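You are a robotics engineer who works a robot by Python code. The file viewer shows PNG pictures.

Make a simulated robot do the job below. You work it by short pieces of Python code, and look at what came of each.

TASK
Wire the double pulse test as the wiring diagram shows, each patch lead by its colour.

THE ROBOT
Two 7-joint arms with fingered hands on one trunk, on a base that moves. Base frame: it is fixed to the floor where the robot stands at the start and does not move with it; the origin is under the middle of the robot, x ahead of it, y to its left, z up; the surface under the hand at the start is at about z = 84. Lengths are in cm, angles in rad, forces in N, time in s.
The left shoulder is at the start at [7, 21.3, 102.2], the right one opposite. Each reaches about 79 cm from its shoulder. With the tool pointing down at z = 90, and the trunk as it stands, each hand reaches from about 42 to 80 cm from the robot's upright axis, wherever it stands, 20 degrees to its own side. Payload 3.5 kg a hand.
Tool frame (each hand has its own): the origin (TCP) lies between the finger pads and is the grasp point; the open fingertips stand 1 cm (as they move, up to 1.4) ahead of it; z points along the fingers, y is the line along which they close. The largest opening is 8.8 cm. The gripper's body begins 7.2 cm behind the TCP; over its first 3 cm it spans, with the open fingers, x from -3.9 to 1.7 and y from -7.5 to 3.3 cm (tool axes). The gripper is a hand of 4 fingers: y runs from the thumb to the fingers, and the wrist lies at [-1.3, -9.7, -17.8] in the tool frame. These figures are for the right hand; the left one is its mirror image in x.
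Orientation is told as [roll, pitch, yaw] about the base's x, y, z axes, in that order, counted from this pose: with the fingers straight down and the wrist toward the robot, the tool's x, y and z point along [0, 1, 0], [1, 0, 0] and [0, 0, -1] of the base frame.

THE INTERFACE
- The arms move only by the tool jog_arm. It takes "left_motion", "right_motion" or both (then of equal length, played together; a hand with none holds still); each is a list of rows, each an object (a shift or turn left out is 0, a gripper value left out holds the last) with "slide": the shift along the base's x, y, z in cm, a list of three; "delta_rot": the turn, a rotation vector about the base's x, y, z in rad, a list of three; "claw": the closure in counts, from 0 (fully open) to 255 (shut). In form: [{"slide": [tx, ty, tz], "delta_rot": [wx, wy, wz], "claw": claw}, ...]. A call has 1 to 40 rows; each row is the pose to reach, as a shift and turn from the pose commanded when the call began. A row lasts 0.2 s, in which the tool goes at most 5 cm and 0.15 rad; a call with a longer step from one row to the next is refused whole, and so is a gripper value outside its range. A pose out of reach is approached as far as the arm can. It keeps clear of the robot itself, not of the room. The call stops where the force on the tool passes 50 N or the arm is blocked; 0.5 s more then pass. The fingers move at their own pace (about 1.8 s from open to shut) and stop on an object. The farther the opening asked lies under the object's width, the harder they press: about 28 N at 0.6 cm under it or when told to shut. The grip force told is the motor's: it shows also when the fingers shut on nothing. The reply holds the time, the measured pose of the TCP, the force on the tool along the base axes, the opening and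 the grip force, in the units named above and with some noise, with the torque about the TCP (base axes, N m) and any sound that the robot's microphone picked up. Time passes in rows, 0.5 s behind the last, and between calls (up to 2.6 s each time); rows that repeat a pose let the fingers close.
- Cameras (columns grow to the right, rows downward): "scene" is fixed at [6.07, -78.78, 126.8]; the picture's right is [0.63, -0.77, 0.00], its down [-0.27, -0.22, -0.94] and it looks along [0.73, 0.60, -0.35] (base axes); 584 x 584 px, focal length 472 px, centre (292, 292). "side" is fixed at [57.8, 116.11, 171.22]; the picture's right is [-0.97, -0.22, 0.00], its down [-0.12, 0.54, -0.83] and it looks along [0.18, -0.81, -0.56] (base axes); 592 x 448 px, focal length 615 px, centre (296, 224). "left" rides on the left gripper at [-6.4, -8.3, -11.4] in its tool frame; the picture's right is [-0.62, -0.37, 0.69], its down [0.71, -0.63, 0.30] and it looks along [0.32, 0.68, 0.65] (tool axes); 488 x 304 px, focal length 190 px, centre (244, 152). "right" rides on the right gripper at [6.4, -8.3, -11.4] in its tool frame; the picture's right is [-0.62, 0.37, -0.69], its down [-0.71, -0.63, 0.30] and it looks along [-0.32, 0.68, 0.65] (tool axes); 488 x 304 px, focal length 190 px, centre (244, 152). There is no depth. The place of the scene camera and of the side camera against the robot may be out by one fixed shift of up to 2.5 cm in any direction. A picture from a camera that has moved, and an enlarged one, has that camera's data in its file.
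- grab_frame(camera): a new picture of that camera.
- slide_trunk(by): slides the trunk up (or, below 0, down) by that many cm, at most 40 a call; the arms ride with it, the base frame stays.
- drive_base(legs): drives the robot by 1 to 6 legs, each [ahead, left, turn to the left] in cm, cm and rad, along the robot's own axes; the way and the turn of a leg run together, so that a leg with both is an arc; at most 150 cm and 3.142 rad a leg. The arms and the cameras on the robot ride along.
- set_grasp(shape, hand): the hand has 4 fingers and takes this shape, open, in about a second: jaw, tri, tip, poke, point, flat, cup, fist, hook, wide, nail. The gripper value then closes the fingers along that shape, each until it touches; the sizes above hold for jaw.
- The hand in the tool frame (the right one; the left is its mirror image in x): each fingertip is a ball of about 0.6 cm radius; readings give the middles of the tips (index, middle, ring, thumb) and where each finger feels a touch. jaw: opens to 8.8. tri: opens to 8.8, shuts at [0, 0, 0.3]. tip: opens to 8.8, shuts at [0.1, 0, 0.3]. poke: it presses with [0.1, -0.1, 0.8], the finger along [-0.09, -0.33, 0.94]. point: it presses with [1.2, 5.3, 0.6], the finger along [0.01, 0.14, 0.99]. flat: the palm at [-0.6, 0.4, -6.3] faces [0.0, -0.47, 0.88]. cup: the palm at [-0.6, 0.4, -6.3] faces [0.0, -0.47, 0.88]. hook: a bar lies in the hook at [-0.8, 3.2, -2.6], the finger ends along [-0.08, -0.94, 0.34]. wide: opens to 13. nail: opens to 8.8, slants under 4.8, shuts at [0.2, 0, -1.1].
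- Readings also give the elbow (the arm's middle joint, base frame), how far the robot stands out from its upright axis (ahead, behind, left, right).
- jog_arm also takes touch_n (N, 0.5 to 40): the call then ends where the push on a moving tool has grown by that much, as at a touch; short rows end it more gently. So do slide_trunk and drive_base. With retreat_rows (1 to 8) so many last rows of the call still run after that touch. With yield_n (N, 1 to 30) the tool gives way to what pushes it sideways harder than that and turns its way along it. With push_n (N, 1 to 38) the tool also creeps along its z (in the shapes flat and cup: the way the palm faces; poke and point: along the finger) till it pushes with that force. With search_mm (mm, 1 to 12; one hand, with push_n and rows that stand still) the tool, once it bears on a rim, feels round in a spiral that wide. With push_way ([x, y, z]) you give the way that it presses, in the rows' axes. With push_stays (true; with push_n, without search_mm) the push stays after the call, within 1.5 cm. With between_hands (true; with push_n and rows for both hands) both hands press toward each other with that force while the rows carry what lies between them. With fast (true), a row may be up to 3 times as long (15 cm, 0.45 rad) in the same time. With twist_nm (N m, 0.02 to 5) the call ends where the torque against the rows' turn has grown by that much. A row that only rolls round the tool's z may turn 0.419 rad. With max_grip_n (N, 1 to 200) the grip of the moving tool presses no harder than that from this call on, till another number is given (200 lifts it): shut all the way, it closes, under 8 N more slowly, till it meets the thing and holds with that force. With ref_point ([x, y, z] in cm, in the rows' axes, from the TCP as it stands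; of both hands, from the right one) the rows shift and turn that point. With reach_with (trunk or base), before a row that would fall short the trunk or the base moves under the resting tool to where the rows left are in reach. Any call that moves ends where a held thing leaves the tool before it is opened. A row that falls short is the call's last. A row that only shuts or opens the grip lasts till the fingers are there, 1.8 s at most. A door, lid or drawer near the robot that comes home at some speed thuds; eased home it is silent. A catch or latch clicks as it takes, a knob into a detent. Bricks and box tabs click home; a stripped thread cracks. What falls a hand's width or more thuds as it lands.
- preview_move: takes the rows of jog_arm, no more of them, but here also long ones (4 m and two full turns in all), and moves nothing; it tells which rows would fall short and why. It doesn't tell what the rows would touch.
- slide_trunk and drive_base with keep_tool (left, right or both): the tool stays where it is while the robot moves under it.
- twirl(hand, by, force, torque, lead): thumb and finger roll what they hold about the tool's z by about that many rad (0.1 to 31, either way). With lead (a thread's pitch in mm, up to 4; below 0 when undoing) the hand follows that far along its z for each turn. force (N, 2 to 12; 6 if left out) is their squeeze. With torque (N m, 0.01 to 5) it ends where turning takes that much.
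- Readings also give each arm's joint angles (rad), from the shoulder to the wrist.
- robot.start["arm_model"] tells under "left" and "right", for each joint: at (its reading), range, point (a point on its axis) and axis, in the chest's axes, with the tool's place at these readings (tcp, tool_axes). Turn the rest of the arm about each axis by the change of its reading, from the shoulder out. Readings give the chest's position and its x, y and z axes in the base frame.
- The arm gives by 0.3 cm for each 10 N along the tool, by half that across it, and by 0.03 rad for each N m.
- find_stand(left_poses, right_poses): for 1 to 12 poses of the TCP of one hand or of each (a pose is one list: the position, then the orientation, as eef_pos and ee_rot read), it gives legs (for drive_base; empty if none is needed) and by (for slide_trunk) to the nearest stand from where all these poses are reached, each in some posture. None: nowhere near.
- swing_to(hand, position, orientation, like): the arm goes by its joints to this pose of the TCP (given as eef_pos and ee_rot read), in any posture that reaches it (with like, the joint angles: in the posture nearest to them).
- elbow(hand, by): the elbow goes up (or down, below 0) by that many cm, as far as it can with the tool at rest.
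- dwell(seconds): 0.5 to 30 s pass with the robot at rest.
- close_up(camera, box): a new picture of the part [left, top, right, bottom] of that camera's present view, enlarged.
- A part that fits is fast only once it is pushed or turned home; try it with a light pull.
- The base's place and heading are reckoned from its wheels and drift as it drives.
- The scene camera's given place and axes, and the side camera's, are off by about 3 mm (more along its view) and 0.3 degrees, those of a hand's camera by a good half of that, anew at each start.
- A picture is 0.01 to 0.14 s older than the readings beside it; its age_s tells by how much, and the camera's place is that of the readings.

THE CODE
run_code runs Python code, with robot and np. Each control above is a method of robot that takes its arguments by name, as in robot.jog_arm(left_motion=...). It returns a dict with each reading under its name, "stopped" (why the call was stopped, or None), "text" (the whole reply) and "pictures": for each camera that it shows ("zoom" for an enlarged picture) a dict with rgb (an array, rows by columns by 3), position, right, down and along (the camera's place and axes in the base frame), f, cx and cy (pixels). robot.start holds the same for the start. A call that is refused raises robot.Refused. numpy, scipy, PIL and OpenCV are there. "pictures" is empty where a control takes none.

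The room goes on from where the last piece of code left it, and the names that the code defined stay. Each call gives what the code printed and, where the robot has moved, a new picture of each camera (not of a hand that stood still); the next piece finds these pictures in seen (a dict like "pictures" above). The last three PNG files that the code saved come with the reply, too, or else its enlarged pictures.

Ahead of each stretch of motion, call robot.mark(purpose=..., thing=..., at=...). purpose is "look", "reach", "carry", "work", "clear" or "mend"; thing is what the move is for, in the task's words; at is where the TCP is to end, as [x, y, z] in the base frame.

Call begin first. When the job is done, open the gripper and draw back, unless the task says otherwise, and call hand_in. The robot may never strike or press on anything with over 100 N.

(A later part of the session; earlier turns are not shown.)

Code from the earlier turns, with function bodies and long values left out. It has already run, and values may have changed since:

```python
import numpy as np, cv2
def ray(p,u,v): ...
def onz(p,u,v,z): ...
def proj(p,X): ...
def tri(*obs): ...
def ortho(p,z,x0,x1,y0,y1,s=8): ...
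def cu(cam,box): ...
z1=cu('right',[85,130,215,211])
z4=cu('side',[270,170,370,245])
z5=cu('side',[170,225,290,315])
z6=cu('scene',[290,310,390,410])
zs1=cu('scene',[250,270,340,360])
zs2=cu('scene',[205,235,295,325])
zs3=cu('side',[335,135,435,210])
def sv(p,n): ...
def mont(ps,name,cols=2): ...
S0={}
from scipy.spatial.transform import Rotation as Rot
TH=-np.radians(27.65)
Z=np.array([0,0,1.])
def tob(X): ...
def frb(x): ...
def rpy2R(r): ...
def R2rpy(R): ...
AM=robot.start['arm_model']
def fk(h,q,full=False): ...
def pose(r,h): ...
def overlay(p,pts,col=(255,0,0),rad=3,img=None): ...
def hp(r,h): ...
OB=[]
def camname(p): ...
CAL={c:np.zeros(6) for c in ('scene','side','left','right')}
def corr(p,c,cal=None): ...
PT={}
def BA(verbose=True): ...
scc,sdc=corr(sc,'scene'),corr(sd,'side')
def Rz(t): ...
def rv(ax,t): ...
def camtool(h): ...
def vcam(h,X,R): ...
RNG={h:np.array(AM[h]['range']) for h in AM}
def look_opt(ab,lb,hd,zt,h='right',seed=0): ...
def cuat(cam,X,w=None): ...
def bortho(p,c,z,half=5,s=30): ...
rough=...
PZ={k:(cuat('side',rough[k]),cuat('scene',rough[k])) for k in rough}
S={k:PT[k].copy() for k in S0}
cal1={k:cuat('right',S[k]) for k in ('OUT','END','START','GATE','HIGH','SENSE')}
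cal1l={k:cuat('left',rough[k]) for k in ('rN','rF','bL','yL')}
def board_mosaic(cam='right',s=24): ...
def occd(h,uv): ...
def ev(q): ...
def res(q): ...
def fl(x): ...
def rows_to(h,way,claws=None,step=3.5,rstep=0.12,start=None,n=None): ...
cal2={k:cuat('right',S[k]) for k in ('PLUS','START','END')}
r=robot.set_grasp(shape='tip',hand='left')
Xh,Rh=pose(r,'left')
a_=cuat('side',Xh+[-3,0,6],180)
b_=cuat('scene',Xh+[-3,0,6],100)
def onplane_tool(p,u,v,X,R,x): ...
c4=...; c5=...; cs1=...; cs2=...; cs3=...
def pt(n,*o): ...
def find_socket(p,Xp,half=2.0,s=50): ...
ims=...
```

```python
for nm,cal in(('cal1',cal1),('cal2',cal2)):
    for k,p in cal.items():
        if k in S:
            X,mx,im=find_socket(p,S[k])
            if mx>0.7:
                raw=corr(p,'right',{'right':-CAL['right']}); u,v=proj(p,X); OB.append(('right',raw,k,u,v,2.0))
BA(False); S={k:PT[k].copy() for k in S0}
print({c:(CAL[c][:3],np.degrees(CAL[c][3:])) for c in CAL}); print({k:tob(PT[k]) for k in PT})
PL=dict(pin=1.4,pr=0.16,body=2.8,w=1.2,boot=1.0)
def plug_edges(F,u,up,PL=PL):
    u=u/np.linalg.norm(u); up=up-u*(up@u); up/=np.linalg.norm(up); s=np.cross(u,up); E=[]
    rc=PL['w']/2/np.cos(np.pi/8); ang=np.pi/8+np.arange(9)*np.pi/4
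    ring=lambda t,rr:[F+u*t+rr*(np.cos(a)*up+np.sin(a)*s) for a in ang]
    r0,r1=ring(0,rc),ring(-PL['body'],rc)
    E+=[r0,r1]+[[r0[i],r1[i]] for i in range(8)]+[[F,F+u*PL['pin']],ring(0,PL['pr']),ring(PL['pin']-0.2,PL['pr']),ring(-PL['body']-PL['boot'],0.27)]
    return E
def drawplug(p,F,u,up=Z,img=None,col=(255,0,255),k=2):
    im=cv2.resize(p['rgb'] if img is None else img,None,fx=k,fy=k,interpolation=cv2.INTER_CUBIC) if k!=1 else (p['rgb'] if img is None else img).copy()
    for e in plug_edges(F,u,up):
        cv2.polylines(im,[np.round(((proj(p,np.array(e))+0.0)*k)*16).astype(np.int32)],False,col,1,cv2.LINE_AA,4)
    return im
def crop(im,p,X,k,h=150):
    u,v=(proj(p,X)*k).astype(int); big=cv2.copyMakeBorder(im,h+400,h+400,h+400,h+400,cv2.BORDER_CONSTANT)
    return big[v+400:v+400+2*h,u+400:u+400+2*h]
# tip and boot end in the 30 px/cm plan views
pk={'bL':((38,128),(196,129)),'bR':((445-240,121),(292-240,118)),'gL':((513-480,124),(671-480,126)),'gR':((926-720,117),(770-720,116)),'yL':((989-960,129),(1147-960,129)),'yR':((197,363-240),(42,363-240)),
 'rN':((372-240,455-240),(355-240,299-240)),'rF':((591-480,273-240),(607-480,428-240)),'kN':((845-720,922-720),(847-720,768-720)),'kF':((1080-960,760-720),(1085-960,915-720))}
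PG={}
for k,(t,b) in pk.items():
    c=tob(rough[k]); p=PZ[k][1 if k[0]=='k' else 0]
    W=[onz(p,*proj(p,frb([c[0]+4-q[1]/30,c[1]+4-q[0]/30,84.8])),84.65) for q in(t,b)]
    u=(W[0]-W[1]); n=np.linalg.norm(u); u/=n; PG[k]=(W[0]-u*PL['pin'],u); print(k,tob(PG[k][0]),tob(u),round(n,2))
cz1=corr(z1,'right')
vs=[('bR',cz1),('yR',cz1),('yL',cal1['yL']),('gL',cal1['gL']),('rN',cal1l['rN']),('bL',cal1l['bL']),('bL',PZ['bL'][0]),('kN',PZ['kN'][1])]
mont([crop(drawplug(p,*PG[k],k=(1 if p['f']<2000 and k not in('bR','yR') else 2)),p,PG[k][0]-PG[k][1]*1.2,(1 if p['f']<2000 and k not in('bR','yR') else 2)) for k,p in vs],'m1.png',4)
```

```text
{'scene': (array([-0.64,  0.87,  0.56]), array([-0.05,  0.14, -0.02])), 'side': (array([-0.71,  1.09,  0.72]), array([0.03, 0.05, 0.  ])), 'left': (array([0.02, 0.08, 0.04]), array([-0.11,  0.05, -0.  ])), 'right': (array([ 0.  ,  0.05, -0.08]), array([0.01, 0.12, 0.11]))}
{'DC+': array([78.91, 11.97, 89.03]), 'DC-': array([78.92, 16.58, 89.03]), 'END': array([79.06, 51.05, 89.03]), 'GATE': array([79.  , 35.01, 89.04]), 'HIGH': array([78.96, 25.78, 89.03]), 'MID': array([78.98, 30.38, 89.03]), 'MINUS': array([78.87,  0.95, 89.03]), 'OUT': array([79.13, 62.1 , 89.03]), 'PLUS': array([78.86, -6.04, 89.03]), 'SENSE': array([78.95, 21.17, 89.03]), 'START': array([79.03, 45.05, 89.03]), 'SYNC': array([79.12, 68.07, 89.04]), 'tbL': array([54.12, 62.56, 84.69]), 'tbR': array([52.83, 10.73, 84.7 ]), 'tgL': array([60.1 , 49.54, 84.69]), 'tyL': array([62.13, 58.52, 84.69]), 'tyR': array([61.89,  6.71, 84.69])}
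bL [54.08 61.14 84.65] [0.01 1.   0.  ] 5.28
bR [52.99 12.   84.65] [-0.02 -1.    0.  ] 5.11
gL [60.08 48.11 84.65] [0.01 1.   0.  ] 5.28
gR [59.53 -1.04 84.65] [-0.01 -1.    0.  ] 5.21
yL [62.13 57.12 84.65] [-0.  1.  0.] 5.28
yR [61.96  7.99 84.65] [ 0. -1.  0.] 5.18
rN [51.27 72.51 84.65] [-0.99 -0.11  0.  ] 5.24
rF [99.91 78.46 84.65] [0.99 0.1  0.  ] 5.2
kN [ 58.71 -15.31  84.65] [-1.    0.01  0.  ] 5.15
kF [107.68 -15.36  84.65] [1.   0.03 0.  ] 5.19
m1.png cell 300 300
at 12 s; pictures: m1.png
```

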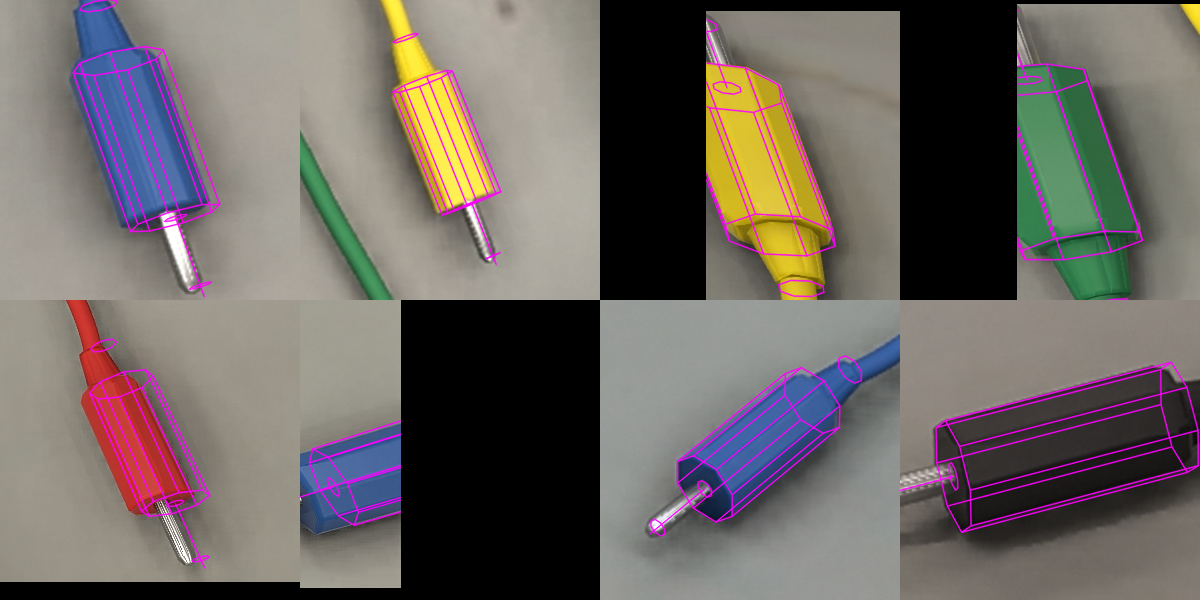

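```python
def rod(ax,t):
    K=np.array([[0,-ax[2],ax[1]],[ax[2],0,-ax[0]],[-ax[1],ax[0],0]]); return np.eye(3)+np.sin(t)*K+(1-np.cos(t))*K@K
MM={h:dict(p=np.array(AM[h]['point']),a=np.array([np.array(a)/np.linalg.norm(a) for a in AM[h]['axis']]),at=np.array(AM[h]['at']),tcp=np.array(AM[h]['tcp']),R=Rot.from_matrix(np.array(AM[h]['tool_axes']).T).as_matrix()) for h in AM}
def fkj(h,q):
    m=MM[h]; R=np.eye(3); t=np.zeros(3); P=np.zeros((7,3)); Ax=np.zeros((7,3))
    for i in range(7):
        P[i]=R@m['p'][i]+t; Ax[i]=R@m['a'][i]; Ri=rod(m['a'][i],q[i]-m['at'][i]); t=t+R@(m['p'][i]-Ri@m['p'][i]); R=R@Ri
    X=R@m['tcp']+t
    return X,R@m['R'],P,np.vstack([np.cross(Ax,X-P).T,Ax.T])
def rlog(R):
    c=np.clip((np.trace(R)-1)/2,-1,1); t=np.arccos(c); v=np.array([R[2,1]-R[1,2],R[0,2]-R[2,0],R[1,0]-R[0,1]])
    if t<1e-6: return v/2
    if t>3.1: return Rot.from_matrix(R).as_rotvec()
    return v*t/(2*np.sin(t))
QH=np.array([2.6,0.3,0,1.6,0,-0.3,0])
def ik(h,X,R,base,q0=None,it=60):
    """base=(a,l,heading rel. to bench,chest z)"""
    C=frb([base[0],base[1],base[3]]); Rb=Rz(TH+base[2]); Xt=Rb.T@(X-C); Rt=Rb.T@R
    lo,hi=RNG[h][:,0],RNG[h][:,1]; q=(QH if q0 is None else np.array(q0)).copy(); W=np.array([1,1,1,20,20,20.])
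    for i in range(it):
        x,Rr,P,J=fkj(h,q); e=np.concatenate([Xt-x,rlog(Rt@Rr.T)])*W; J=J*W[:,None]
        g=np.where(q-lo<0.35,(0.35-(q-lo)),0)-np.where(hi-q<0.35,(0.35-(hi-q)),0); g=g*0.8-0.03*(q-QH)*[0,1,1,0,1,0,0]
        Jp=J.T@np.linalg.inv(J@J.T+np.eye(6)*1.0); dq=Jp@e+(np.eye(7)-Jp@J)@g*(1 if i<it-10 else 0)
        n=np.abs(dq).max(); dq*=min(1,0.35/max(n,1e-9)); q=np.clip(q+dq,lo,hi)
    x,Rr,P,J=fkj(h,q); err=np.linalg.norm(np.concatenate([Xt-x,rlog(Rt@Rr.T)])*W)
    return q,err,float(np.minimum(q-lo,hi-q).min()),C+P@Rb.T
def seg(a,b,r,n=4): return [list(np.array(a)+(np.array(b)-np.array(a))*t)+[r] for t in np.linspace(0,1,n)]
def handsph(h,op=0.0):
    s=[]; o=op
    s+=seg((0,-1.2-o,0.3),(0,-1.9-o*.7,-1.5),0.65,3)+seg((0,-1.9-o*.7,-1.5),(0,-2.4-o*.4,-4.2),0.8)+seg((0,-2.4-o*.4,-4.6),(-0.2,-2.8,-7),1.3,3)
    s+=seg((0.1,1.2+o,0.3),(0.2,2.0+o*.8,-1.0),0.62,3)+seg((0.2,2.0+o*.8,-1.0),(0.4,2.8+o*.5,-3),0.75,3)+seg((0.4,2.8+o*.5,-3),(0.6,2.5,-7),0.8)
    for x,dz in((-0.8,0),(-2.25,-0.25)):
        s+=seg((x-.2,2.6,-7.2),(x,2.7,-2.6+dz),0.78)+seg((x,2.7,-2.6+dz),(x+.05,0.35,-2.38+dz),0.75,3)+seg((x,0.35,-2.38+dz),(x+.15,-0.5,-3.6+2*dz),0.62,2)
    for x in(0.5,-1.1,-2.5): s+=seg((x,2,-7.8),(x,-3,-9.8),1.4)
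    s+=[[-1.3,-4.9,-11.5,4.0],[-1.3,-9.7,-17.8,4.3],[6.7,-8.9,-12,2.0]]+seg((2,-6.5,-11.5),(6,-8.5,-12),0.8)
    s=np.array(s)
    if h=='left': s[:,0]*=-1
    return s
def sdbox(P,lo,hi):
    d=np.maximum(np.array(lo)-P,P-np.array(hi)); return np.linalg.norm(np.maximum(d,0),axis=1)+np.minimum(d.max(1),0)
def sdcyl(P,c,rad,z1):
    d=np.stack([np.hypot(P[:,0]-c[0],P[:,1]-c[1])-rad,P[:,2]-z1],1); return np.linalg.norm(np.maximum(d,0),axis=1)+np.minimum(d.max(1),0)
def clear(P,rad,filled=(),skip=()):
    P=tob(P); D={}
    D['table']=sdbox(P,[46.8,-100,0],[111,200,84.05])
    D['box']=np.min([sdbox(P,[68.9,l0,84],[82,l1,89]) for l0,l1 in((-9.8,5.2),(9,38),(41.7,54.6),(58.7,71.7))],0)
    D['coil']=sdcyl(P,(72.3,48),2.65,93.25); D['cap']=np.min([sdcyl(P,(71.9,l),2.15,93.6) for l in(2.35,-2.45,-7.3)],0)
    D['mod']=np.minimum(sdbox(P,[70.4,18.6,89],[73.8,28.3,92]),sdbox(P,[69.5,15.2,89],[74.7,31.5,89.6]))
    t=np.clip(((P[:,0]-92.5)*15.1+(P[:,2]-110.5)*-26.3)/(15.1**2+26.3**2),0,1)
    D['stand']=np.minimum(np.sqrt((P[:,0]-92.5-15.1*t)**2+(P[:,2]-110.5+26.3*t)**2+np.maximum(0,np.abs(P[:,1]-12.8)-21.3)**2),sdbox(P,[88.7,-8.5,84],[108,34,84.4]))
    D['gus']=np.min([np.sqrt((P[:,1]-l)**2+np.maximum(0,np.maximum((90.2+(P[:,2]-84)*0.265-P[:,0])*0.966,P[:,2]-104))**2) for l in(0.4,26.5)],0)
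    for k in filled: D[k]=sdcyl(P,tob(S[k])[:2],0.65,93.5)
    out={k:float((v-rad).min()) for k,v in D.items() if k not in skip}; k=min(out,key=out.get); return out[k],k
def hclear(h,X,R,op=0,filled=(),skip=(),tips=True,P=None):
    s=handsph(h,op)
    if not tips: s=s[s[:,2]<-0.9]
    W=X+s[:,:3]@R.T; rad=s[:,3]
    if P is not None:
        e=np.array([P[4]+(P[3]-P[4])*t for t in np.linspace(0,1,6)]); W=np.vstack([W,e]); rad=np.concatenate([rad,[4.2]+[5.3]*5])
    return clear(W,rad,filled,skip)
GT={'right':np.array([0.05,0,0.3]),'left':np.array([-0.05,0,0.3])}
def pickpose(h,F,u,al,ysign,g=1.5,dz=0.0):
    z=u*np.sin(al)-Z*np.cos(al); y=ysign*np.cross(Z,u); R=np.stack([np.cross(y,z),y,z],1)
    X=F-u*g+Z*dz-R@GT[h]
    return X,R,(R.T@(F-X),R.T@u)
def inspose(ih,sock,lean,up=0.0):
    """ih=(F,u) in the tool frame; lean = bench angle (deg, 0=+A, 90=+L) from the plug to the hand's body"""
    Ft,ut=ih; b=-np.array([0,0,1.]); b=b-ut*(b@ut); b/=np.linalg.norm(b)
    hv=frb([np.cos(np.radians(lean)),np.sin(np.radians(lean)),0])
    R=np.stack([-Z,hv,np.cross(-Z,hv)],1)@np.stack([ut,b,np.cross(ut,b)],1).T
    return sock+Z*up-R@Ft,R
al=np.radians(45)
plan=[('bL','left',-1,'START',()),('bR','right',1,'HIGH',()),('yL','left',-1,'END',('START',)),('yR','right',1,'MID',('HIGH',)),('gL','left',-1,'OUT',('END',)),('gR','right',1,'GATE',('HIGH','MID','START'))]
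for k,h,ys,s,fil in plan:
    X,R,ih=pickpose(h,*PG[k],al,ys); print(k,'y',tob(R[:,1]),'pick clear',hclear(h,X,R,0.7,tips=False))
    print('   ',s,[(ln,round(hclear(h,*inspose(ih,S[s],ln),0.6,fil,tips=False)[0],1)) for ln in(range(45,226,15) if h=='left' else range(135,316,15))])
```

```text
bL y [ 1.   -0.01  0.  ] pick clear (0.6631727983645419, 'table')
    START [(45, 1.3), (60, 1.3), (75, 1.3), (90, 0.3), (105, -0.3), (120, -0.5), (135, -0.3), (150, -0.6), (165, -0.9), (180, -1.6), (195, -1.3), (210, -0.2), (225, 0.3)]
bR y [ 1.   -0.02  0.  ] pick clear (0.6631727983645419, 'table')
    HIGH [(135, -0.7), (150, -0.7), (165, -0.7), (180, -0.5), (195, -0.1), (210, 0.3), (225, 0.8), (240, 1.0), (255, 1.3), (270, 1.3), (285, 1.3), (300, 1.3), (315, 1.3)]
yL y [1. 0. 0.] pick clear (0.6631727983645419, 'table')
    END [(45, 1.3), (60, 1.3), (75, 1.3), (90, 1.3), (105, 1.3), (120, 1.3), (135, 0.6), (150, -0.2), (165, -0.5), (180, -0.3), (195, -0.5), (210, -0.9), (225, -1.4)]
yR y [1. 0. 0.] pick clear (0.6631727983645419, 'table')
    MID [(135, 0.8), (150, 0.7), (165, 0.0), (180, -0.5), (195, 0.2), (210, -0.5), (225, -0.7), (240, -1.0), (255, -0.6), (270, -0.8), (285, -0.5), (300, -0.8), (315, -0.8)]
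gL y [ 1.   -0.01  0.  ] pick clear (0.6631727983645419, 'table')
    OUT [(45, 1.3), (60, 1.3), (75, 1.3), (90, 1.3), (105, 1.3), (120, 1.3), (135, 1.3), (150, 1.3), (165, 1.3), (180, 1.3), (195, 1.3), (210, 1.3), (225, 1.1)]
gR y [ 1.   -0.01  0.  ] pick clear (0.6631727983645419, 'table')
    GATE [(135, 1.1), (150, 0.9), (165, 1.3), (180, 0.9), (195, 0.2), (210, -0.5), (225, -0.7), (240, -1.0), (255, -0.6), (270, -0.8), (285, -0.5), (300, -0.8), (315, -0.8)]
at 12 s; pictures: none, as the robot has not moved
```

```python
for ald in(50,53):
  al=np.radians(ald); print('alpha',ald)
  for k,h,ys,s,fil in plan+[('bL','left',-1,'START',('END','GATE'))]:
    X,R,ih=pickpose(h,*PG[k],al,ys,g=1.8,dz=0.1); 
    print('   ',k,round(hclear(h,X,R,0.7,tips=False)[0],1),s,[(ln,round(hclear(h,*inspose(ih,S[s],ln),0.6,fil,tips=False)[0],1)) for ln in(range(45,226,15) if h=='left' else range(135,301,15))])
al=np.radians(50)
leans={'START':70,'HIGH':250,'END':105,'MID':165,'OUT':125,'GATE':175}
for base in[(10,35,0,102),(14,35,0,102),(14,35,0,112),(14,35,0,122),(8,35,0,112),(14,30,0,112),(14,40,0,112)]:
    print(base); 
    for k,h,ys,s,fil in plan:
        X,R,ih=pickpose(h,*PG[k],al,ys,g=1.8); q,e,m,P=ik(h,X,R,base); c=hclear(h,X,R,0.7,tips=False,P=P)[0]
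        X2,R2=inspose(ih,S[s],leans[s]); q2,e2,m2,P2=ik(h,X2,R2,base,q)
        print('   ',k,q,round(e,1),round(m,2),round(c,1),'|',s,q2,round(e2,1),round(m2,2))
```

```text
alpha 50
    bL 0.7 START [(45, 1.9), (60, 1.9), (75, 1.4), (90, 0.7), (105, 0.2), (120, 0.1), (135, -0.1), (150, -0.5), (165, -0.6), (180, -1.2), (195, -1.2), (210, -0.2), (225, 0.4)]
    bR 0.7 HIGH [(135, -0.3), (150, -0.3), (165, -0.1), (180, 0.1), (195, 0.4), (210, 0.6), (225, 1.2), (240, 1.5), (255, 1.7), (270, 1.9), (285, 1.9), (300, 1.9)]
    yL 0.7 END [(45, 1.9), (60, 1.9), (75, 1.9), (90, 1.9), (105, 1.9), (120, 1.6), (135, 0.8), (150, 0.3), (165, 0.1), (180, 0.1), (195, -0.4), (210, -0.3), (225, -1.2)]
    yR 0.7 MID [(135, 1.4), (150, 1.0), (165, 0.1), (180, 0.1), (195, 0.1), (210, -0.5), (225, -0.6), (240, -1.0), (255, -0.7), (270, -0.8), (285, -0.5), (300, -0.2)]
    gL 0.7 OUT [(45, 1.9), (60, 1.9), (75, 1.9), (90, 1.9), (105, 1.9), (120, 1.9), (135, 1.9), (150, 1.9), (165, 1.9), (180, 1.9), (195, 1.9), (210, 1.9), (225, 1.9)]
    gR 0.7 GATE [(135, 1.9), (150, 1.9), (165, 1.4), (180, 0.9), (195, 0.1), (210, -0.5), (225, -0.6), (240, -1.0), (255, -0.6), (270, -0.8), (285, -0.5), (300, -0.2)]
    bL 0.7 START [(45, 0.3), (60, 0.4), (75, 0.3), (90, 0.2), (105, -0.2), (120, -1.0), (135, -0.1), (150, -0.5), (165, -0.6), (180, -1.2), (195, -1.2), (210, -0.2), (225, 0.4)]
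alpha 53
    bL 0.6 START [(45, 2.1), (60, 1.9), (75, 1.4), (90, 0.8), (105, 0.4), (120, 0.3), (135, -0.0), (150, -0.4), (165, -0.5), (180, -0.9), (195, -0.9), (210, -0.2), (225, 0.5)]
    bR 0.6 HIGH [(135, -0.2), (150, -0.3), (165, -0.0), (180, 0.4), (195, 0.7), (210, 0.9), (225, 1.3), (240, 1.6), (255, 1.7), (270, 2.0), (285, 2.1), (300, 2.1)]
    yL 0.6 END [(45, 2.1), (60, 2.1), (75, 2.1), (90, 2.1), (105, 2.1), (120, 1.6), (135, 0.9), (150, 0.4), (165, 0.3), (180, 0.2), (195, -0.3), (210, -0.2), (225, -0.9)]
    yR 0.6 MID [(135, 1.6), (150, 1.0), (165, 0.1), (180, 0.4), (195, 0.0), (210, -0.4), (225, -0.7), (240, -1.0), (255, -0.6), (270, -0.8), (285, -0.6), (300, -0.0)]
    gL 0.6 OUT [(45, 2.1), (60, 2.1), (75, 2.1), (90, 2.1), (105, 2.1), (120, 2.1), (135, 2.1), (150, 2.1), (165, 2.1), (180, 2.1), (195, 2.1), (210, 2.1), (225, 2.1)]
    gR 0.6 GATE [(135, 2.1), (150, 2.0), (165, 1.4), (180, 0.8), (195, 0.1), (210, -0.4), (225, -0.7), (240, -1.0), (255, -0.6), (270, -0.8), (285, -0.6), (300, -0.0)]
    bL 0.6 START [(45, 0.5), (60, 0.6), (75, 0.4), (90, 0.4), (105, 0.0), (120, -0.9), (135, -0.0), (150, -0.4), (165, -0.5), (180, -0.9), (195, -0.9), (210, -0.2), (225, 0.5)]
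(10, 35, 0, 102)
    bL [ 2.43 -0.21  0.54  2.25  1.19  0.14  0.18] 0.0 0.19 0.6 | START [ 1.83  0.3   0.71  0.64 -0.16 -0.92 -0.17] 0.0 0.6
    bR [ 2.44 -0.29  0.63  2.22  1.23  0.02  0.23] 0.0 0.11 0.6 | HIGH [ 2.24  0.2   0.39  1.39  0.07 -0.05  0.46] 0.0 0.61
    yL [ 2.29 -0.24  0.53  1.82  1.2   0.05 -0.12] 0.0 0.16 0.6 | END [ 2.22  0.39  0.37  1.33 -0.03 -0.19  0.23] 0.0 0.75
    yR [ 2.32 -0.14  0.44  1.91  1.14  0.16 -0.14] 0.0 0.27 0.6 | MID [ 1.66 -0.4  -0.87  0.15 -0.02 -1.56  2.56] 11.0 0.0
    gL [ 2.26 -0.4   0.7   1.67  1.35 -0.09 -0.1 ] 0.4 0.0 0.6 | OUT [ 2.31  0.48  0.25  1.42  0.1  -0.04  0.39] 0.0 0.65
    gR [ 2.41 -0.08  0.15  2.1   0.87  0.32 -0.15] 0.0 0.32 0.6 | GATE [ 1.56 -0.4  -0.92  0.03  0.34 -1.57  2.17] 14.8 0.0
(14, 35, 0, 102)
    bL [ 2.47 -0.26  0.61  2.41  1.22  0.11  0.35] 0.0 0.1 0.6 | START [ 2.02  0.42  0.6   1.06 -0.18 -0.71 -0.17] 0.0 0.82
    bR [ 2.48 -0.33  0.72  2.38  1.24 -0.02  0.4 ] 0.0 0.07 0.6 | HIGH [2.35 0.24 0.37 1.61 0.08 0.06 0.47] 0.0 0.61
    yL [ 2.36 -0.26  0.57  2.    1.21  0.05  0.03] 0.0 0.14 0.6 | END [ 2.34  0.44  0.32  1.56 -0.03 -0.08  0.22] 0.0 0.63
    yR [ 2.38 -0.16  0.47  2.1   1.16  0.16  0.02] 0.0 0.24 0.6 | MID [ 1.89 -0.4  -0.21  0.65  1.24 -1.09  1.59] 21.0 0.0
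    gL [ 2.32 -0.4   0.78  1.85  1.38 -0.12  0.04] 0.5 0.0 0.6 | OUT [2.44 0.53 0.2  1.63 0.11 0.06 0.37] 0.0 0.53
    gR [ 2.46 -0.08  0.19  2.27  0.94  0.38 -0.02] 0.0 0.24 0.6 | GATE [ 1.95 -0.4   0.03  0.65  1.28 -0.87  1.5 ] 21.1 0.0
(14, 35, 0, 112)
    bL [ 2.05 -0.37  0.46  2.25  1.32  0.27  0.56] 0.0 0.03 0.6 | START [ 1.8   0.4   0.59  1.   -0.28 -0.61 -0.24] 0.0 0.8
    bR [ 2.04 -0.4   0.58  2.21  1.4   0.16  0.57] 0.1 0.0 0.6 | HIGH [2.11 0.25 0.38 1.57 0.02 0.25 0.38] 0.0 0.65
    yL [ 2.02 -0.32  0.48  1.86  1.27  0.2   0.16] 0.0 0.08 0.6 | END [ 2.1   0.44  0.32  1.52 -0.14  0.08  0.14] 0.0 0.84
    yR [ 2.04 -0.23  0.39  1.95  1.22  0.31  0.17] 0.0 0.17 0.6 | MID [ 1.6  -0.4  -0.29  0.5   1.27 -0.99  1.66] 22.0 0.0
    gL [ 1.94 -0.4   0.69  1.68  1.47  0.09  0.14] 1.6 0.0 0.6 | OUT [2.18 0.56 0.23 1.6  0.   0.24 0.3 ] 0.0 0.79
    gR [ 2.06 -0.09  0.18  2.12  1.09  0.54  0.18] 0.0 0.31 0.6 | GATE [ 1.66 -0.4  -0.    0.54  1.32 -0.71  1.56] 22.7 0.0
(14, 35, 0, 122)
    bL [ 1.66 -0.4   0.3   1.95  1.37  0.38  0.58] 0.0 0.0 0.6 | START [ 1.51  0.32  0.58  0.72 -0.42 -0.6  -0.23] 0.0 0.69
    bR [ 1.63 -0.4   0.41  1.9   1.47  0.31  0.58] 0.5 0.0 0.6 | HIGH [ 1.83  0.22  0.36  1.42 -0.09  0.35  0.31] 0.0 0.62
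    yL [ 1.66 -0.34  0.38  1.58  1.31  0.33  0.16] 0.0 0.07 0.6 | END [ 1.81  0.4   0.33  1.35 -0.26  0.17  0.09] 0.0 0.8
    yR [ 1.69 -0.24  0.31  1.68  1.25  0.42  0.18] 0.0 0.16 0.6 | MID [ 1.19 -0.4  -1.09  0.03  0.18 -1.45  2.67] 10.1 0.0
    gL [ 1.56 -0.4   0.56  1.38  1.47  0.27  0.11] 2.8 0.0 0.6 | OUT [ 1.87  0.52  0.25  1.44 -0.15  0.34  0.27] 0.0 0.93
    gR [ 1.71 -0.1   0.15  1.85  1.14  0.61  0.24] 0.0 0.3 0.6 | GATE [ 1.11 -0.4  -1.1   0.03  0.61 -1.39  2.22] 17.1 0.0
(8, 35, 0, 112)
    bL [ 2.05 -0.27  0.42  2.02  1.25  0.3   0.26] 0.0 0.13 0.6 | START [ 1.55  0.21  0.9   0.38  0.   -0.93 -0.45] 1.1 0.34
    bR [ 2.05 -0.35  0.49  1.99  1.29  0.19  0.3 ] 0.0 0.05 0.6 | HIGH [1.97 0.18 0.4  1.22 0.   0.05 0.39] 0.0 0.58
    yL [ 1.95 -0.26  0.45  1.58  1.23  0.2  -0.1 ] 0.0 0.14 0.6 | END [ 1.93  0.36  0.41  1.15 -0.12 -0.11  0.18] 0.0 0.77
    yR [ 1.98 -0.16  0.39  1.68  1.16  0.29 -0.1 ] 0.0 0.24 0.6 | MID [ 1.43 -0.4  -0.96  0.03 -0.   -1.51  2.67] 8.5 0.0
    gL [ 1.88 -0.4   0.62  1.41  1.42  0.12 -0.12] 0.8 0.0 0.6 | OUT [2.01 0.47 0.31 1.26 0.02 0.06 0.34] 0.0 0.87
    gR [ 2.05 -0.08  0.14  1.88  0.94  0.44 -0.06] 0.0 0.32 0.6 | GATE [ 1.49 -0.4  -0.95  0.22 -0.02 -1.34  2.61] 17.2 0.0
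(14, 30, 0, 112)
    bL [ 2.03 -0.28  0.32  2.31  1.27  0.43  0.55] 0.0 0.12 0.6 | START [ 1.78  0.48  0.59  0.94 -0.3  -0.7  -0.28] 0.0 0.88
    bR [ 2.01 -0.4   0.71  2.08  1.47  0.05  0.51] 1.6 0.0 0.6 | HIGH [2.09 0.14 0.45 1.54 0.1  0.27 0.48] 0.0 0.54
    yL [ 2.04 -0.22  0.39  1.95  1.21  0.31  0.16] 0.0 0.18 0.6 | END [ 2.1   0.54  0.28  1.48 -0.19 -0.    0.06] 0.0 0.87
    yR [ 2.02 -0.33  0.48  1.87  1.28  0.19  0.17] 0.0 0.07 0.6 | MID [ 1.32 -0.4  -1.09  0.03  0.51 -1.69  2.29] 18.6 0.0
    gL [ 2.01 -0.4   0.58  1.86  1.36  0.13  0.22] 0.1 0.0 0.6 | OUT [ 2.18  0.64  0.16  1.52 -0.08  0.14  0.22] 0.0 0.78
    gR [ 2.05 -0.18  0.31  2.1   1.19  0.41  0.26] 0.0 0.22 0.6 | GATE [ 1.63 -0.4  -0.19  0.54  1.3  -0.92  1.66] 31.1 0.0
(14, 40, 0, 112)
    bL [ 2.03 -0.4   0.61  2.15  1.43  0.15  0.51] 0.1 0.0 0.6 | START [ 1.8   0.31  0.62  1.02 -0.23 -0.53 -0.21] 0.0 0.72
    bR [ 2.04 -0.36  0.43  2.3   1.31  0.3   0.61] 0.0 0.04 0.6 | HIGH [ 2.12  0.36  0.32  1.58 -0.06  0.2   0.28] 0.0 0.76
    yL [ 1.99 -0.4   0.57  1.73  1.35  0.11  0.12] 0.1 0.0 0.6 | END [ 2.08  0.34  0.38  1.53 -0.07  0.15  0.22] 0.0 0.74
    yR [ 2.05 -0.13  0.29  2.01  1.14  0.43  0.12] 0.0 0.28 0.6 | MID [ 1.67 -0.4  -0.05  0.57  1.29 -0.75  1.6 ] 13.6 0.0
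    gL [ 1.89 -0.4   0.74  1.49  1.47  0.03  0.05] 5.1 0.0 0.6 | OUT [2.17 0.46 0.29 1.64 0.08 0.31 0.4 ] 0.0 0.8
    gR [ 2.08 -0.07 -0.02  2.12  0.87  0.63  0.08] 0.0 0.33 0.6 | GATE [ 1.72 -0.4   0.24  0.59  1.34 -0.46  1.48] 13.2 0.0
at 12 s; pictures: none, as the robot has not moved
```

```python
plan=[('gL','left',-1,'OUT',(),120),('gR','right',1,'GATE',(),260),('yL','left',-1,'END',('OUT','GATE'),110),('yR','right',1,'MID',('GATE',),265),('bL','left',-1,'START',('END','GATE'),80),('bR','right',1,'HIGH',('MID',),260)]
for ald in(45,48):
  al=np.radians(ald)
  for base in[(a,l,0,z) for a in(9,12,15) for l in(30,33) for z in(96,102,108)]:
    o=[]
    for k,h,ys,s,fil,ln in plan:
        X,R,ih=pickpose(h,*PG[k],al,ys,g=1.7,dz=0.1); q,e,m,P=ik(h,X,R,base,it=40); c=hclear(h,X,R,0.7,tips=False,P=P)[0]
        X2,R2=inspose(ih,S[s],ln); q2,e2,m2,P2=ik(h,X2,R2,base,q,it=40)
        o.append((m-e,m2-e2,c))
    o=np.array(o); print(ald,base,o[:,0],o[:,1].min().round(2),o[:,2].min().round(1))
```

```text
45 (9, 30, 0, 96) [0.18 0.32 0.3  0.26 0.21 0.16] 0.4 0.8
45 (9, 30, 0, 102) [0.15 0.31 0.3  0.24 0.22 0.09] 0.41 0.8
45 (9, 30, 0, 108) [0.12 0.31 0.3  0.21 0.28 0.04] 0.41 0.8
45 (9, 33, 0, 96) [0.11 0.33 0.28 0.29 0.24 0.22] 0.46 0.8
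45 (9, 33, 0, 102) [0.08 0.32 0.28 0.29 0.25 0.16] 0.47 0.8
45 (9, 33, 0, 108) [0.05 0.32 0.26 0.28 0.26 0.1 ] 0.47 0.8
45 (12, 30, 0, 96) [0.18 0.29 0.3  0.26 0.09 0.16] 0.44 0.8
45 (12, 30, 0, 102) [0.13 0.31 0.3  0.22 0.1  0.07] 0.45 0.8
45 (12, 30, 0, 108) [0.09 0.31 0.3  0.19 0.16 0.  ] 0.45 0.8
45 (12, 33, 0, 96) [0.11 0.27 0.28 0.29 0.12 0.21] 0.5 0.8
45 (12, 33, 0, 102) [0.07 0.32 0.27 0.29 0.13 0.13] 0.5 0.8
45 (12, 33, 0, 108) [0.03 0.32 0.23 0.25 0.19 0.06] 0.51 0.8
45 (15, 30, 0, 96) [ 0.17  0.2   0.31  0.25 -1.23  0.17] 0.42 0.8
45 (15, 30, 0, 102) [ 0.11  0.21  0.29  0.2  -1.    0.05] 0.48 0.8
45 (15, 30, 0, 108) [ 0.06  0.27  0.26  0.16  0.05 -0.13] 0.49 0.8
45 (15, 33, 0, 96) [ 0.1   0.19  0.28  0.29 -0.09  0.1 ] 0.42 0.8
45 (15, 33, 0, 102) [0.05 0.19 0.25 0.27 0.   0.11] 0.53 0.8
45 (15, 33, 0, 108) [-0.01  0.25  0.2   0.22  0.07  0.02] 0.54 0.8
48 (9, 30, 0, 96) [0.14 0.31 0.29 0.22 0.22 0.11] 0.38 0.7
48 (9, 30, 0, 102) [0.11 0.31 0.29 0.2  0.23 0.05] 0.39 0.7
48 (9, 30, 0, 108) [ 0.08  0.31  0.28  0.17  0.28 -0.01] 0.39 0.7
48 (9, 33, 0, 96) [0.07 0.32 0.27 0.28 0.25 0.18] 0.44 0.7
48 (9, 33, 0, 102) [0.04 0.32 0.24 0.26 0.26 0.11] 0.45 0.7
48 (9, 33, 0, 108) [0.01 0.32 0.22 0.23 0.21 0.06] 0.45 0.7
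48 (12, 30, 0, 96) [0.13 0.32 0.29 0.22 0.1  0.12] 0.42 0.7
48 (12, 30, 0, 102) [0.09 0.31 0.29 0.18 0.11 0.03] 0.43 0.7
48 (12, 30, 0, 108) [ 0.05  0.3   0.25  0.14  0.18 -0.13] 0.44 0.7
48 (12, 33, 0, 96) [0.06 0.3  0.26 0.28 0.13 0.18] 0.48 0.7
48 (12, 33, 0, 102) [0.02 0.32 0.23 0.24 0.14 0.09] 0.48 0.7
48 (12, 33, 0, 108) [-0.08  0.31  0.19  0.21  0.17  0.02] 0.49 0.7
48 (15, 30, 0, 96) [ 0.13  0.21  0.29  0.21 -1.13  0.12] 0.41 0.7
48 (15, 30, 0, 102) [ 0.07  0.22  0.27  0.16 -0.6   0.  ] 0.46 0.7
48 (15, 30, 0, 108) [ 0.02  0.26  0.22  0.11  0.06 -0.31] 0.46 0.7
48 (15, 33, 0, 96) [0.06 0.19 0.25 0.27 0.   0.12] 0.41 0.7
48 (15, 33, 0, 102) [0.   0.2  0.2  0.22 0.02 0.06] 0.51 0.7
48 (15, 33, 0, 108) [-0.22  0.27  0.16  0.17  0.09 -0.06] 0.52 0.7
at 12 s; pictures: none, as the robot has not moved
```

```python
AL=np.radians(46); S1=(9,31,0,102.3)
def path_rows(X0,R0_,way,n,claw=None,c0=None):
    rows=rows_to(None,way,start=(X0,R0_),n=n)
    if claw is not None:
        for i,w in enumerate(rows): w['claw']=claw
    return rows
def nrows(X0,R0_,way,step=3.5,rstep=0.12): return len(rows_to(None,way,start=(X0,R0_),step=step,rstep=rstep))
def both(ways,claw={},step=3.5,rstep=0.12,n=None):
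    n=n or max(nrows(*pose(r,h),ways[h],step,rstep) for h in ways)
    return {h+'_motion':path_rows(*pose(r,h),ways[h],n,claw.get(h)) for h in ways}
def short(r,hs=('left','right')):
    print('t',r['time_s'],'stopped:',r['stopped'])
    for h in hs: print(' ',h,tob(r[h+'_eef_pos']),'F',tob(r[h+'_wrist_force']),'w',r[h+'_gripper_width'],'grip',r[h+'_grip_force'],'q',np.array(r[h+'_joint angles']),'tips',r[h+'_fingertips'][0],r[h+'_fingertips'][3])
    for l in r['text'].split('\n'):
        if not any(l.startswith(s) for s in('time_s','left_eef','left_ee_','left_wrist','left_grip','left_shape','left_fingertips','left_joint','left_elbow','right_eef','right_ee_','right_wrist','right_grip','right_shape','right_fingertips','right_joint','right_elbow','trunk travel','robot x','stands out','chest')): print('  >',l)
pick={'left':pickpose('left',*PG['gL'],AL,-1,g=1.7,dz=0.1),'right':pickpose('right',*PG['gR'],AL,1,g=1.7,dz=0.1)}
robot.mark(purpose='reach',thing='green patch lead',at=fl(pick['right'][0]))
r=robot.set_grasp(shape='tip',hand='right')
Cn=np.array(r['chest position']); Rn=Rz(np.arctan2(r['chest axes'][0][1],r['chest axes'][0][0])); C1=frb([S1[0],S1[1],S1[3]]); Rr=Rn@Rz(TH).T
ways={}
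for h in pick:
    X,R,_=pick[h]; ways[h]=[(Cn+Rr@(X+Z*6-C1),Rr@R)]
Xa,Ra=pose(r,'right'); Xb,Rb_=ways['right'][0]
ways['right'].insert(0,(frb([80,21,120.5]),Rot.from_rotvec(Rot.from_matrix(Rb_@Ra.T).as_rotvec()*0.6).as_matrix()@Ra))
mv=both(ways,{'left':178,'right':178})
def simulate(h,rows,op=0,filled=(),skip=(),tips=True):
    X0,R0_=pose(r,h); return [hclear(h,X0+w['slide'],Rot.from_rotvec(w['delta_rot']).as_matrix()@R0_,op,filled,skip,tips) for w in rows]
print(len(mv['left_motion']),min(simulate('right',mv['right_motion'],3)),min(simulate('left',mv['left_motion'],3)))
print(robot.preview_move(**mv)['text'])
```

```text
22 (7.662852106244983, 'stand') (25.916129785096988, 'box')
every row is in reach
left fingertips at the last pose, as now bent (base frame): [[83.5, 35.3, 113.0], [78.2, 32.9, 116.4], [77.9, 33.3, 117.9], [73.6, 35.3, 113.1]]
right fingertips at the last pose, as now bent (base frame): [[82.9, -10.7, 112.8], [77.8, -8.5, 116.0], [77.5, -9.0, 117.4], [73.0, -10.6, 112.9]]
at 13 s; pictures: scene, right, side
```

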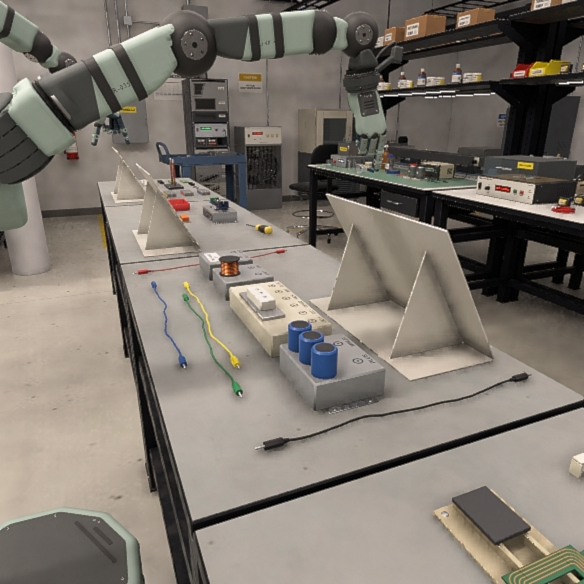

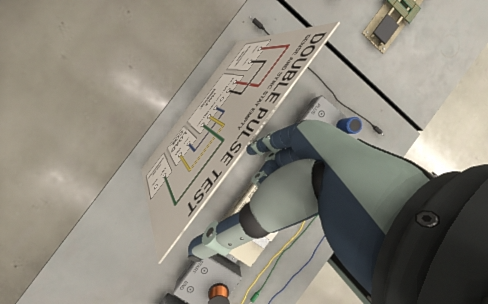

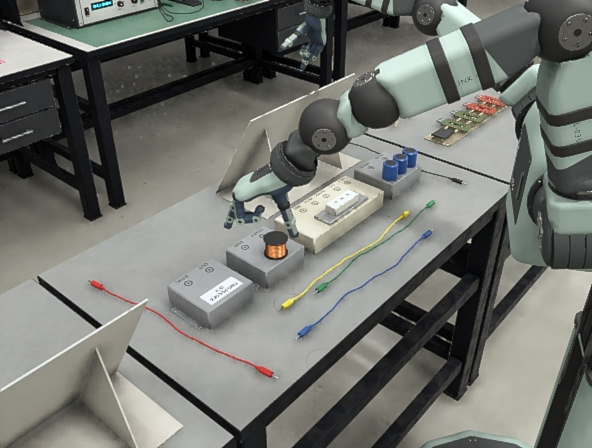

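```python
r=robot.jog_arm(**mv); short(r)
def leg_to(r,a,l,hd):
    C=np.array(r['chest position']); th=np.arctan2(r['chest axes'][0][1],r['chest axes'][0][0])
    d=(Rz(th).T@(frb([a,l,0])-C))[:2]; w=TH+hd-th
    V=np.eye(2) if abs(w)<1e-4 else np.array([[np.sin(w),-(1-np.cos(w))],[1-np.cos(w),np.sin(w)]])/w
    return fl(np.linalg.solve(V,d))+[float(w)]
if r['stopped'] is None:
    lg=leg_to(r,9,31,0); print(lg)
    r=robot.drive_base(legs=[lg]); short(r); print(tob(r['chest position']),r['chest axes'],r['robot x, y, heading'])
```

```text
t 20.4 stopped: None
  left [ 53.37  67.56 113.13] F [0.4 0.1 0.8] w 2.68 grip 0.0 q [ 2.49 -0.24  0.67  1.83  1.21 -0.12 -0.17] tips [-0.01, 1.88, 0.31] [0.01, -1.99, 0.21]
  right [ 74.06  26.85 113.03] F [-0.21 -0.67  0.6 ] w 2.59 grip 0.0 q [ 2.64 -0.15  0.17  2.09  0.74  0.09 -0.21] tips [0.08, 1.71, 0.26] [0.04, -1.98, 0.28]
  > left joints allow a turn about the tool's z of: [2.094, 0.0]
  > right joints allow a turn about the tool's z of: [0.349, -2.967]
[-6.0917027163949555, 2.1063301239646433, -0.48398353726176646]
t 22.3 stopped: None
  left [ 60.16  45.94 113.12] F [ 0.84  0.78 -0.5 ] w 2.68 grip 0.0 q [ 2.49 -0.24  0.67  1.83  1.21 -0.12 -0.17] tips [-0.01, 1.88, 0.31] [0.01, -1.99, 0.21]
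  right [ 59.33   0.16 112.93] F [0.44 0.46 0.8 ] w 2.59 grip 0.1 q [ 2.64 -0.15  0.17  2.09  0.74  0.09 -0.21] tips [0.08, 1.71, 0.26] [0.04, -1.98, 0.28]
[  9.04  30.71 124.39] [[0.884, -0.4675, -0.004], [0.4675, 0.884, 0.0003], [0.0034, -0.0021, 1.0]] [22.07, 23.21, -0.481]
at 22 s; pictures: scene, right, left, side
```

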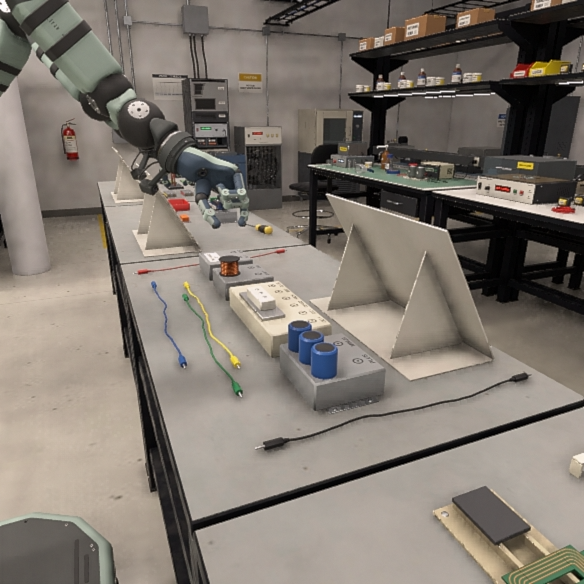

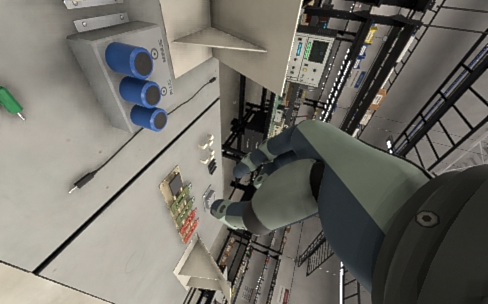

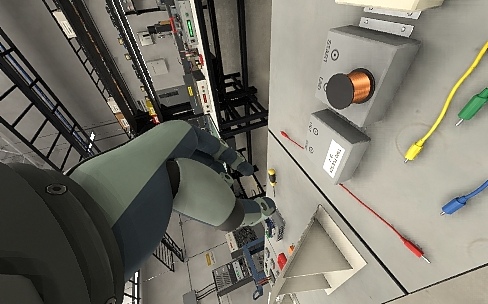

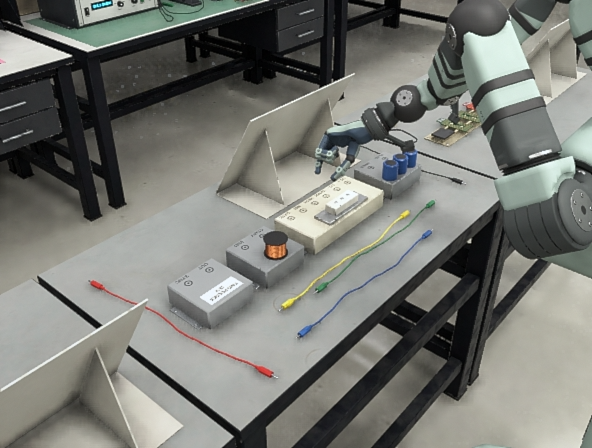

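```python
def look_sockets(cam,keys):
    out={}
    for k in keys:
        p=cuat(cam,S[k]); X,mx,im=find_socket(p,S[k]); out[k]=(p,X,mx,im); print(cam,k,round(mx,2),tob(X-S[k]))
    return out
lkL=look_sockets('left',['START','END','OUT','SYNC']); lkR=look_sockets('right',['MINUS','PLUS'])
hv1={k:cuat('left',PG[k][0]-PG[k][1]) for k in('gL','yL','bL','rN')}; hv1.update({k:cuat('right',PG[k][0]-PG[k][1]) for k in('gR','kN')})
r=robot.slide_trunk(by=-22); short(r)
hv2={'gL':cuat('left',PG['gL'][0]-PG['gL'][1]),'gR':cuat('right',PG['gR'][0]-PG['gR'][1]),'yL':cuat('left',PG['yL'][0]-PG['yL'][1]),'bL':cuat('left',PG['bL'][0]-PG['bL'][1])}
mont([crop(drawplug(p,*PG[k],k=2),p,PG[k][0]-PG[k][1]*1.0,2) for k,p in hv1.items()],'m1.png',3)
mont([drawplug(p,*PG[k],k=1) for k,p in hv2.items()],'m2.png',2)
```

```text
left START 0.76 [0.51 0.14 0.  ]
left END 0.38 [0.48 0.16 0.  ]
left OUT 0.77 [0.62 0.15 0.  ]
left SYNC 0.76 [0.7  0.21 0.  ]
right MINUS 0.67 [-0.09  0.06  0.  ]
right PLUS 0.68 [-0.11  0.02  0.  ]
t 25.6 stopped: None
  left [59.95 45.82 91.24] F [-0.3 -0.5 -0.2] w 2.68 grip 0.0 q [ 2.49 -0.24  0.67  1.82  1.21 -0.12 -0.17] tips [-0.01, 1.88, 0.31] [0.01, -1.99, 0.21]
  right [59.22  0.22 90.98] F [0.66 0.46 0.3 ] w 2.59 grip 0.0 q [ 2.63 -0.15  0.17  2.09  0.74  0.1  -0.21] tips [0.08, 1.71, 0.26] [0.04, -1.98, 0.28]
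m1.png cell 300 300
m2.png cell 488 304
at 26 s; pictures: scene, right, left, side, m1.png, m2.png
```

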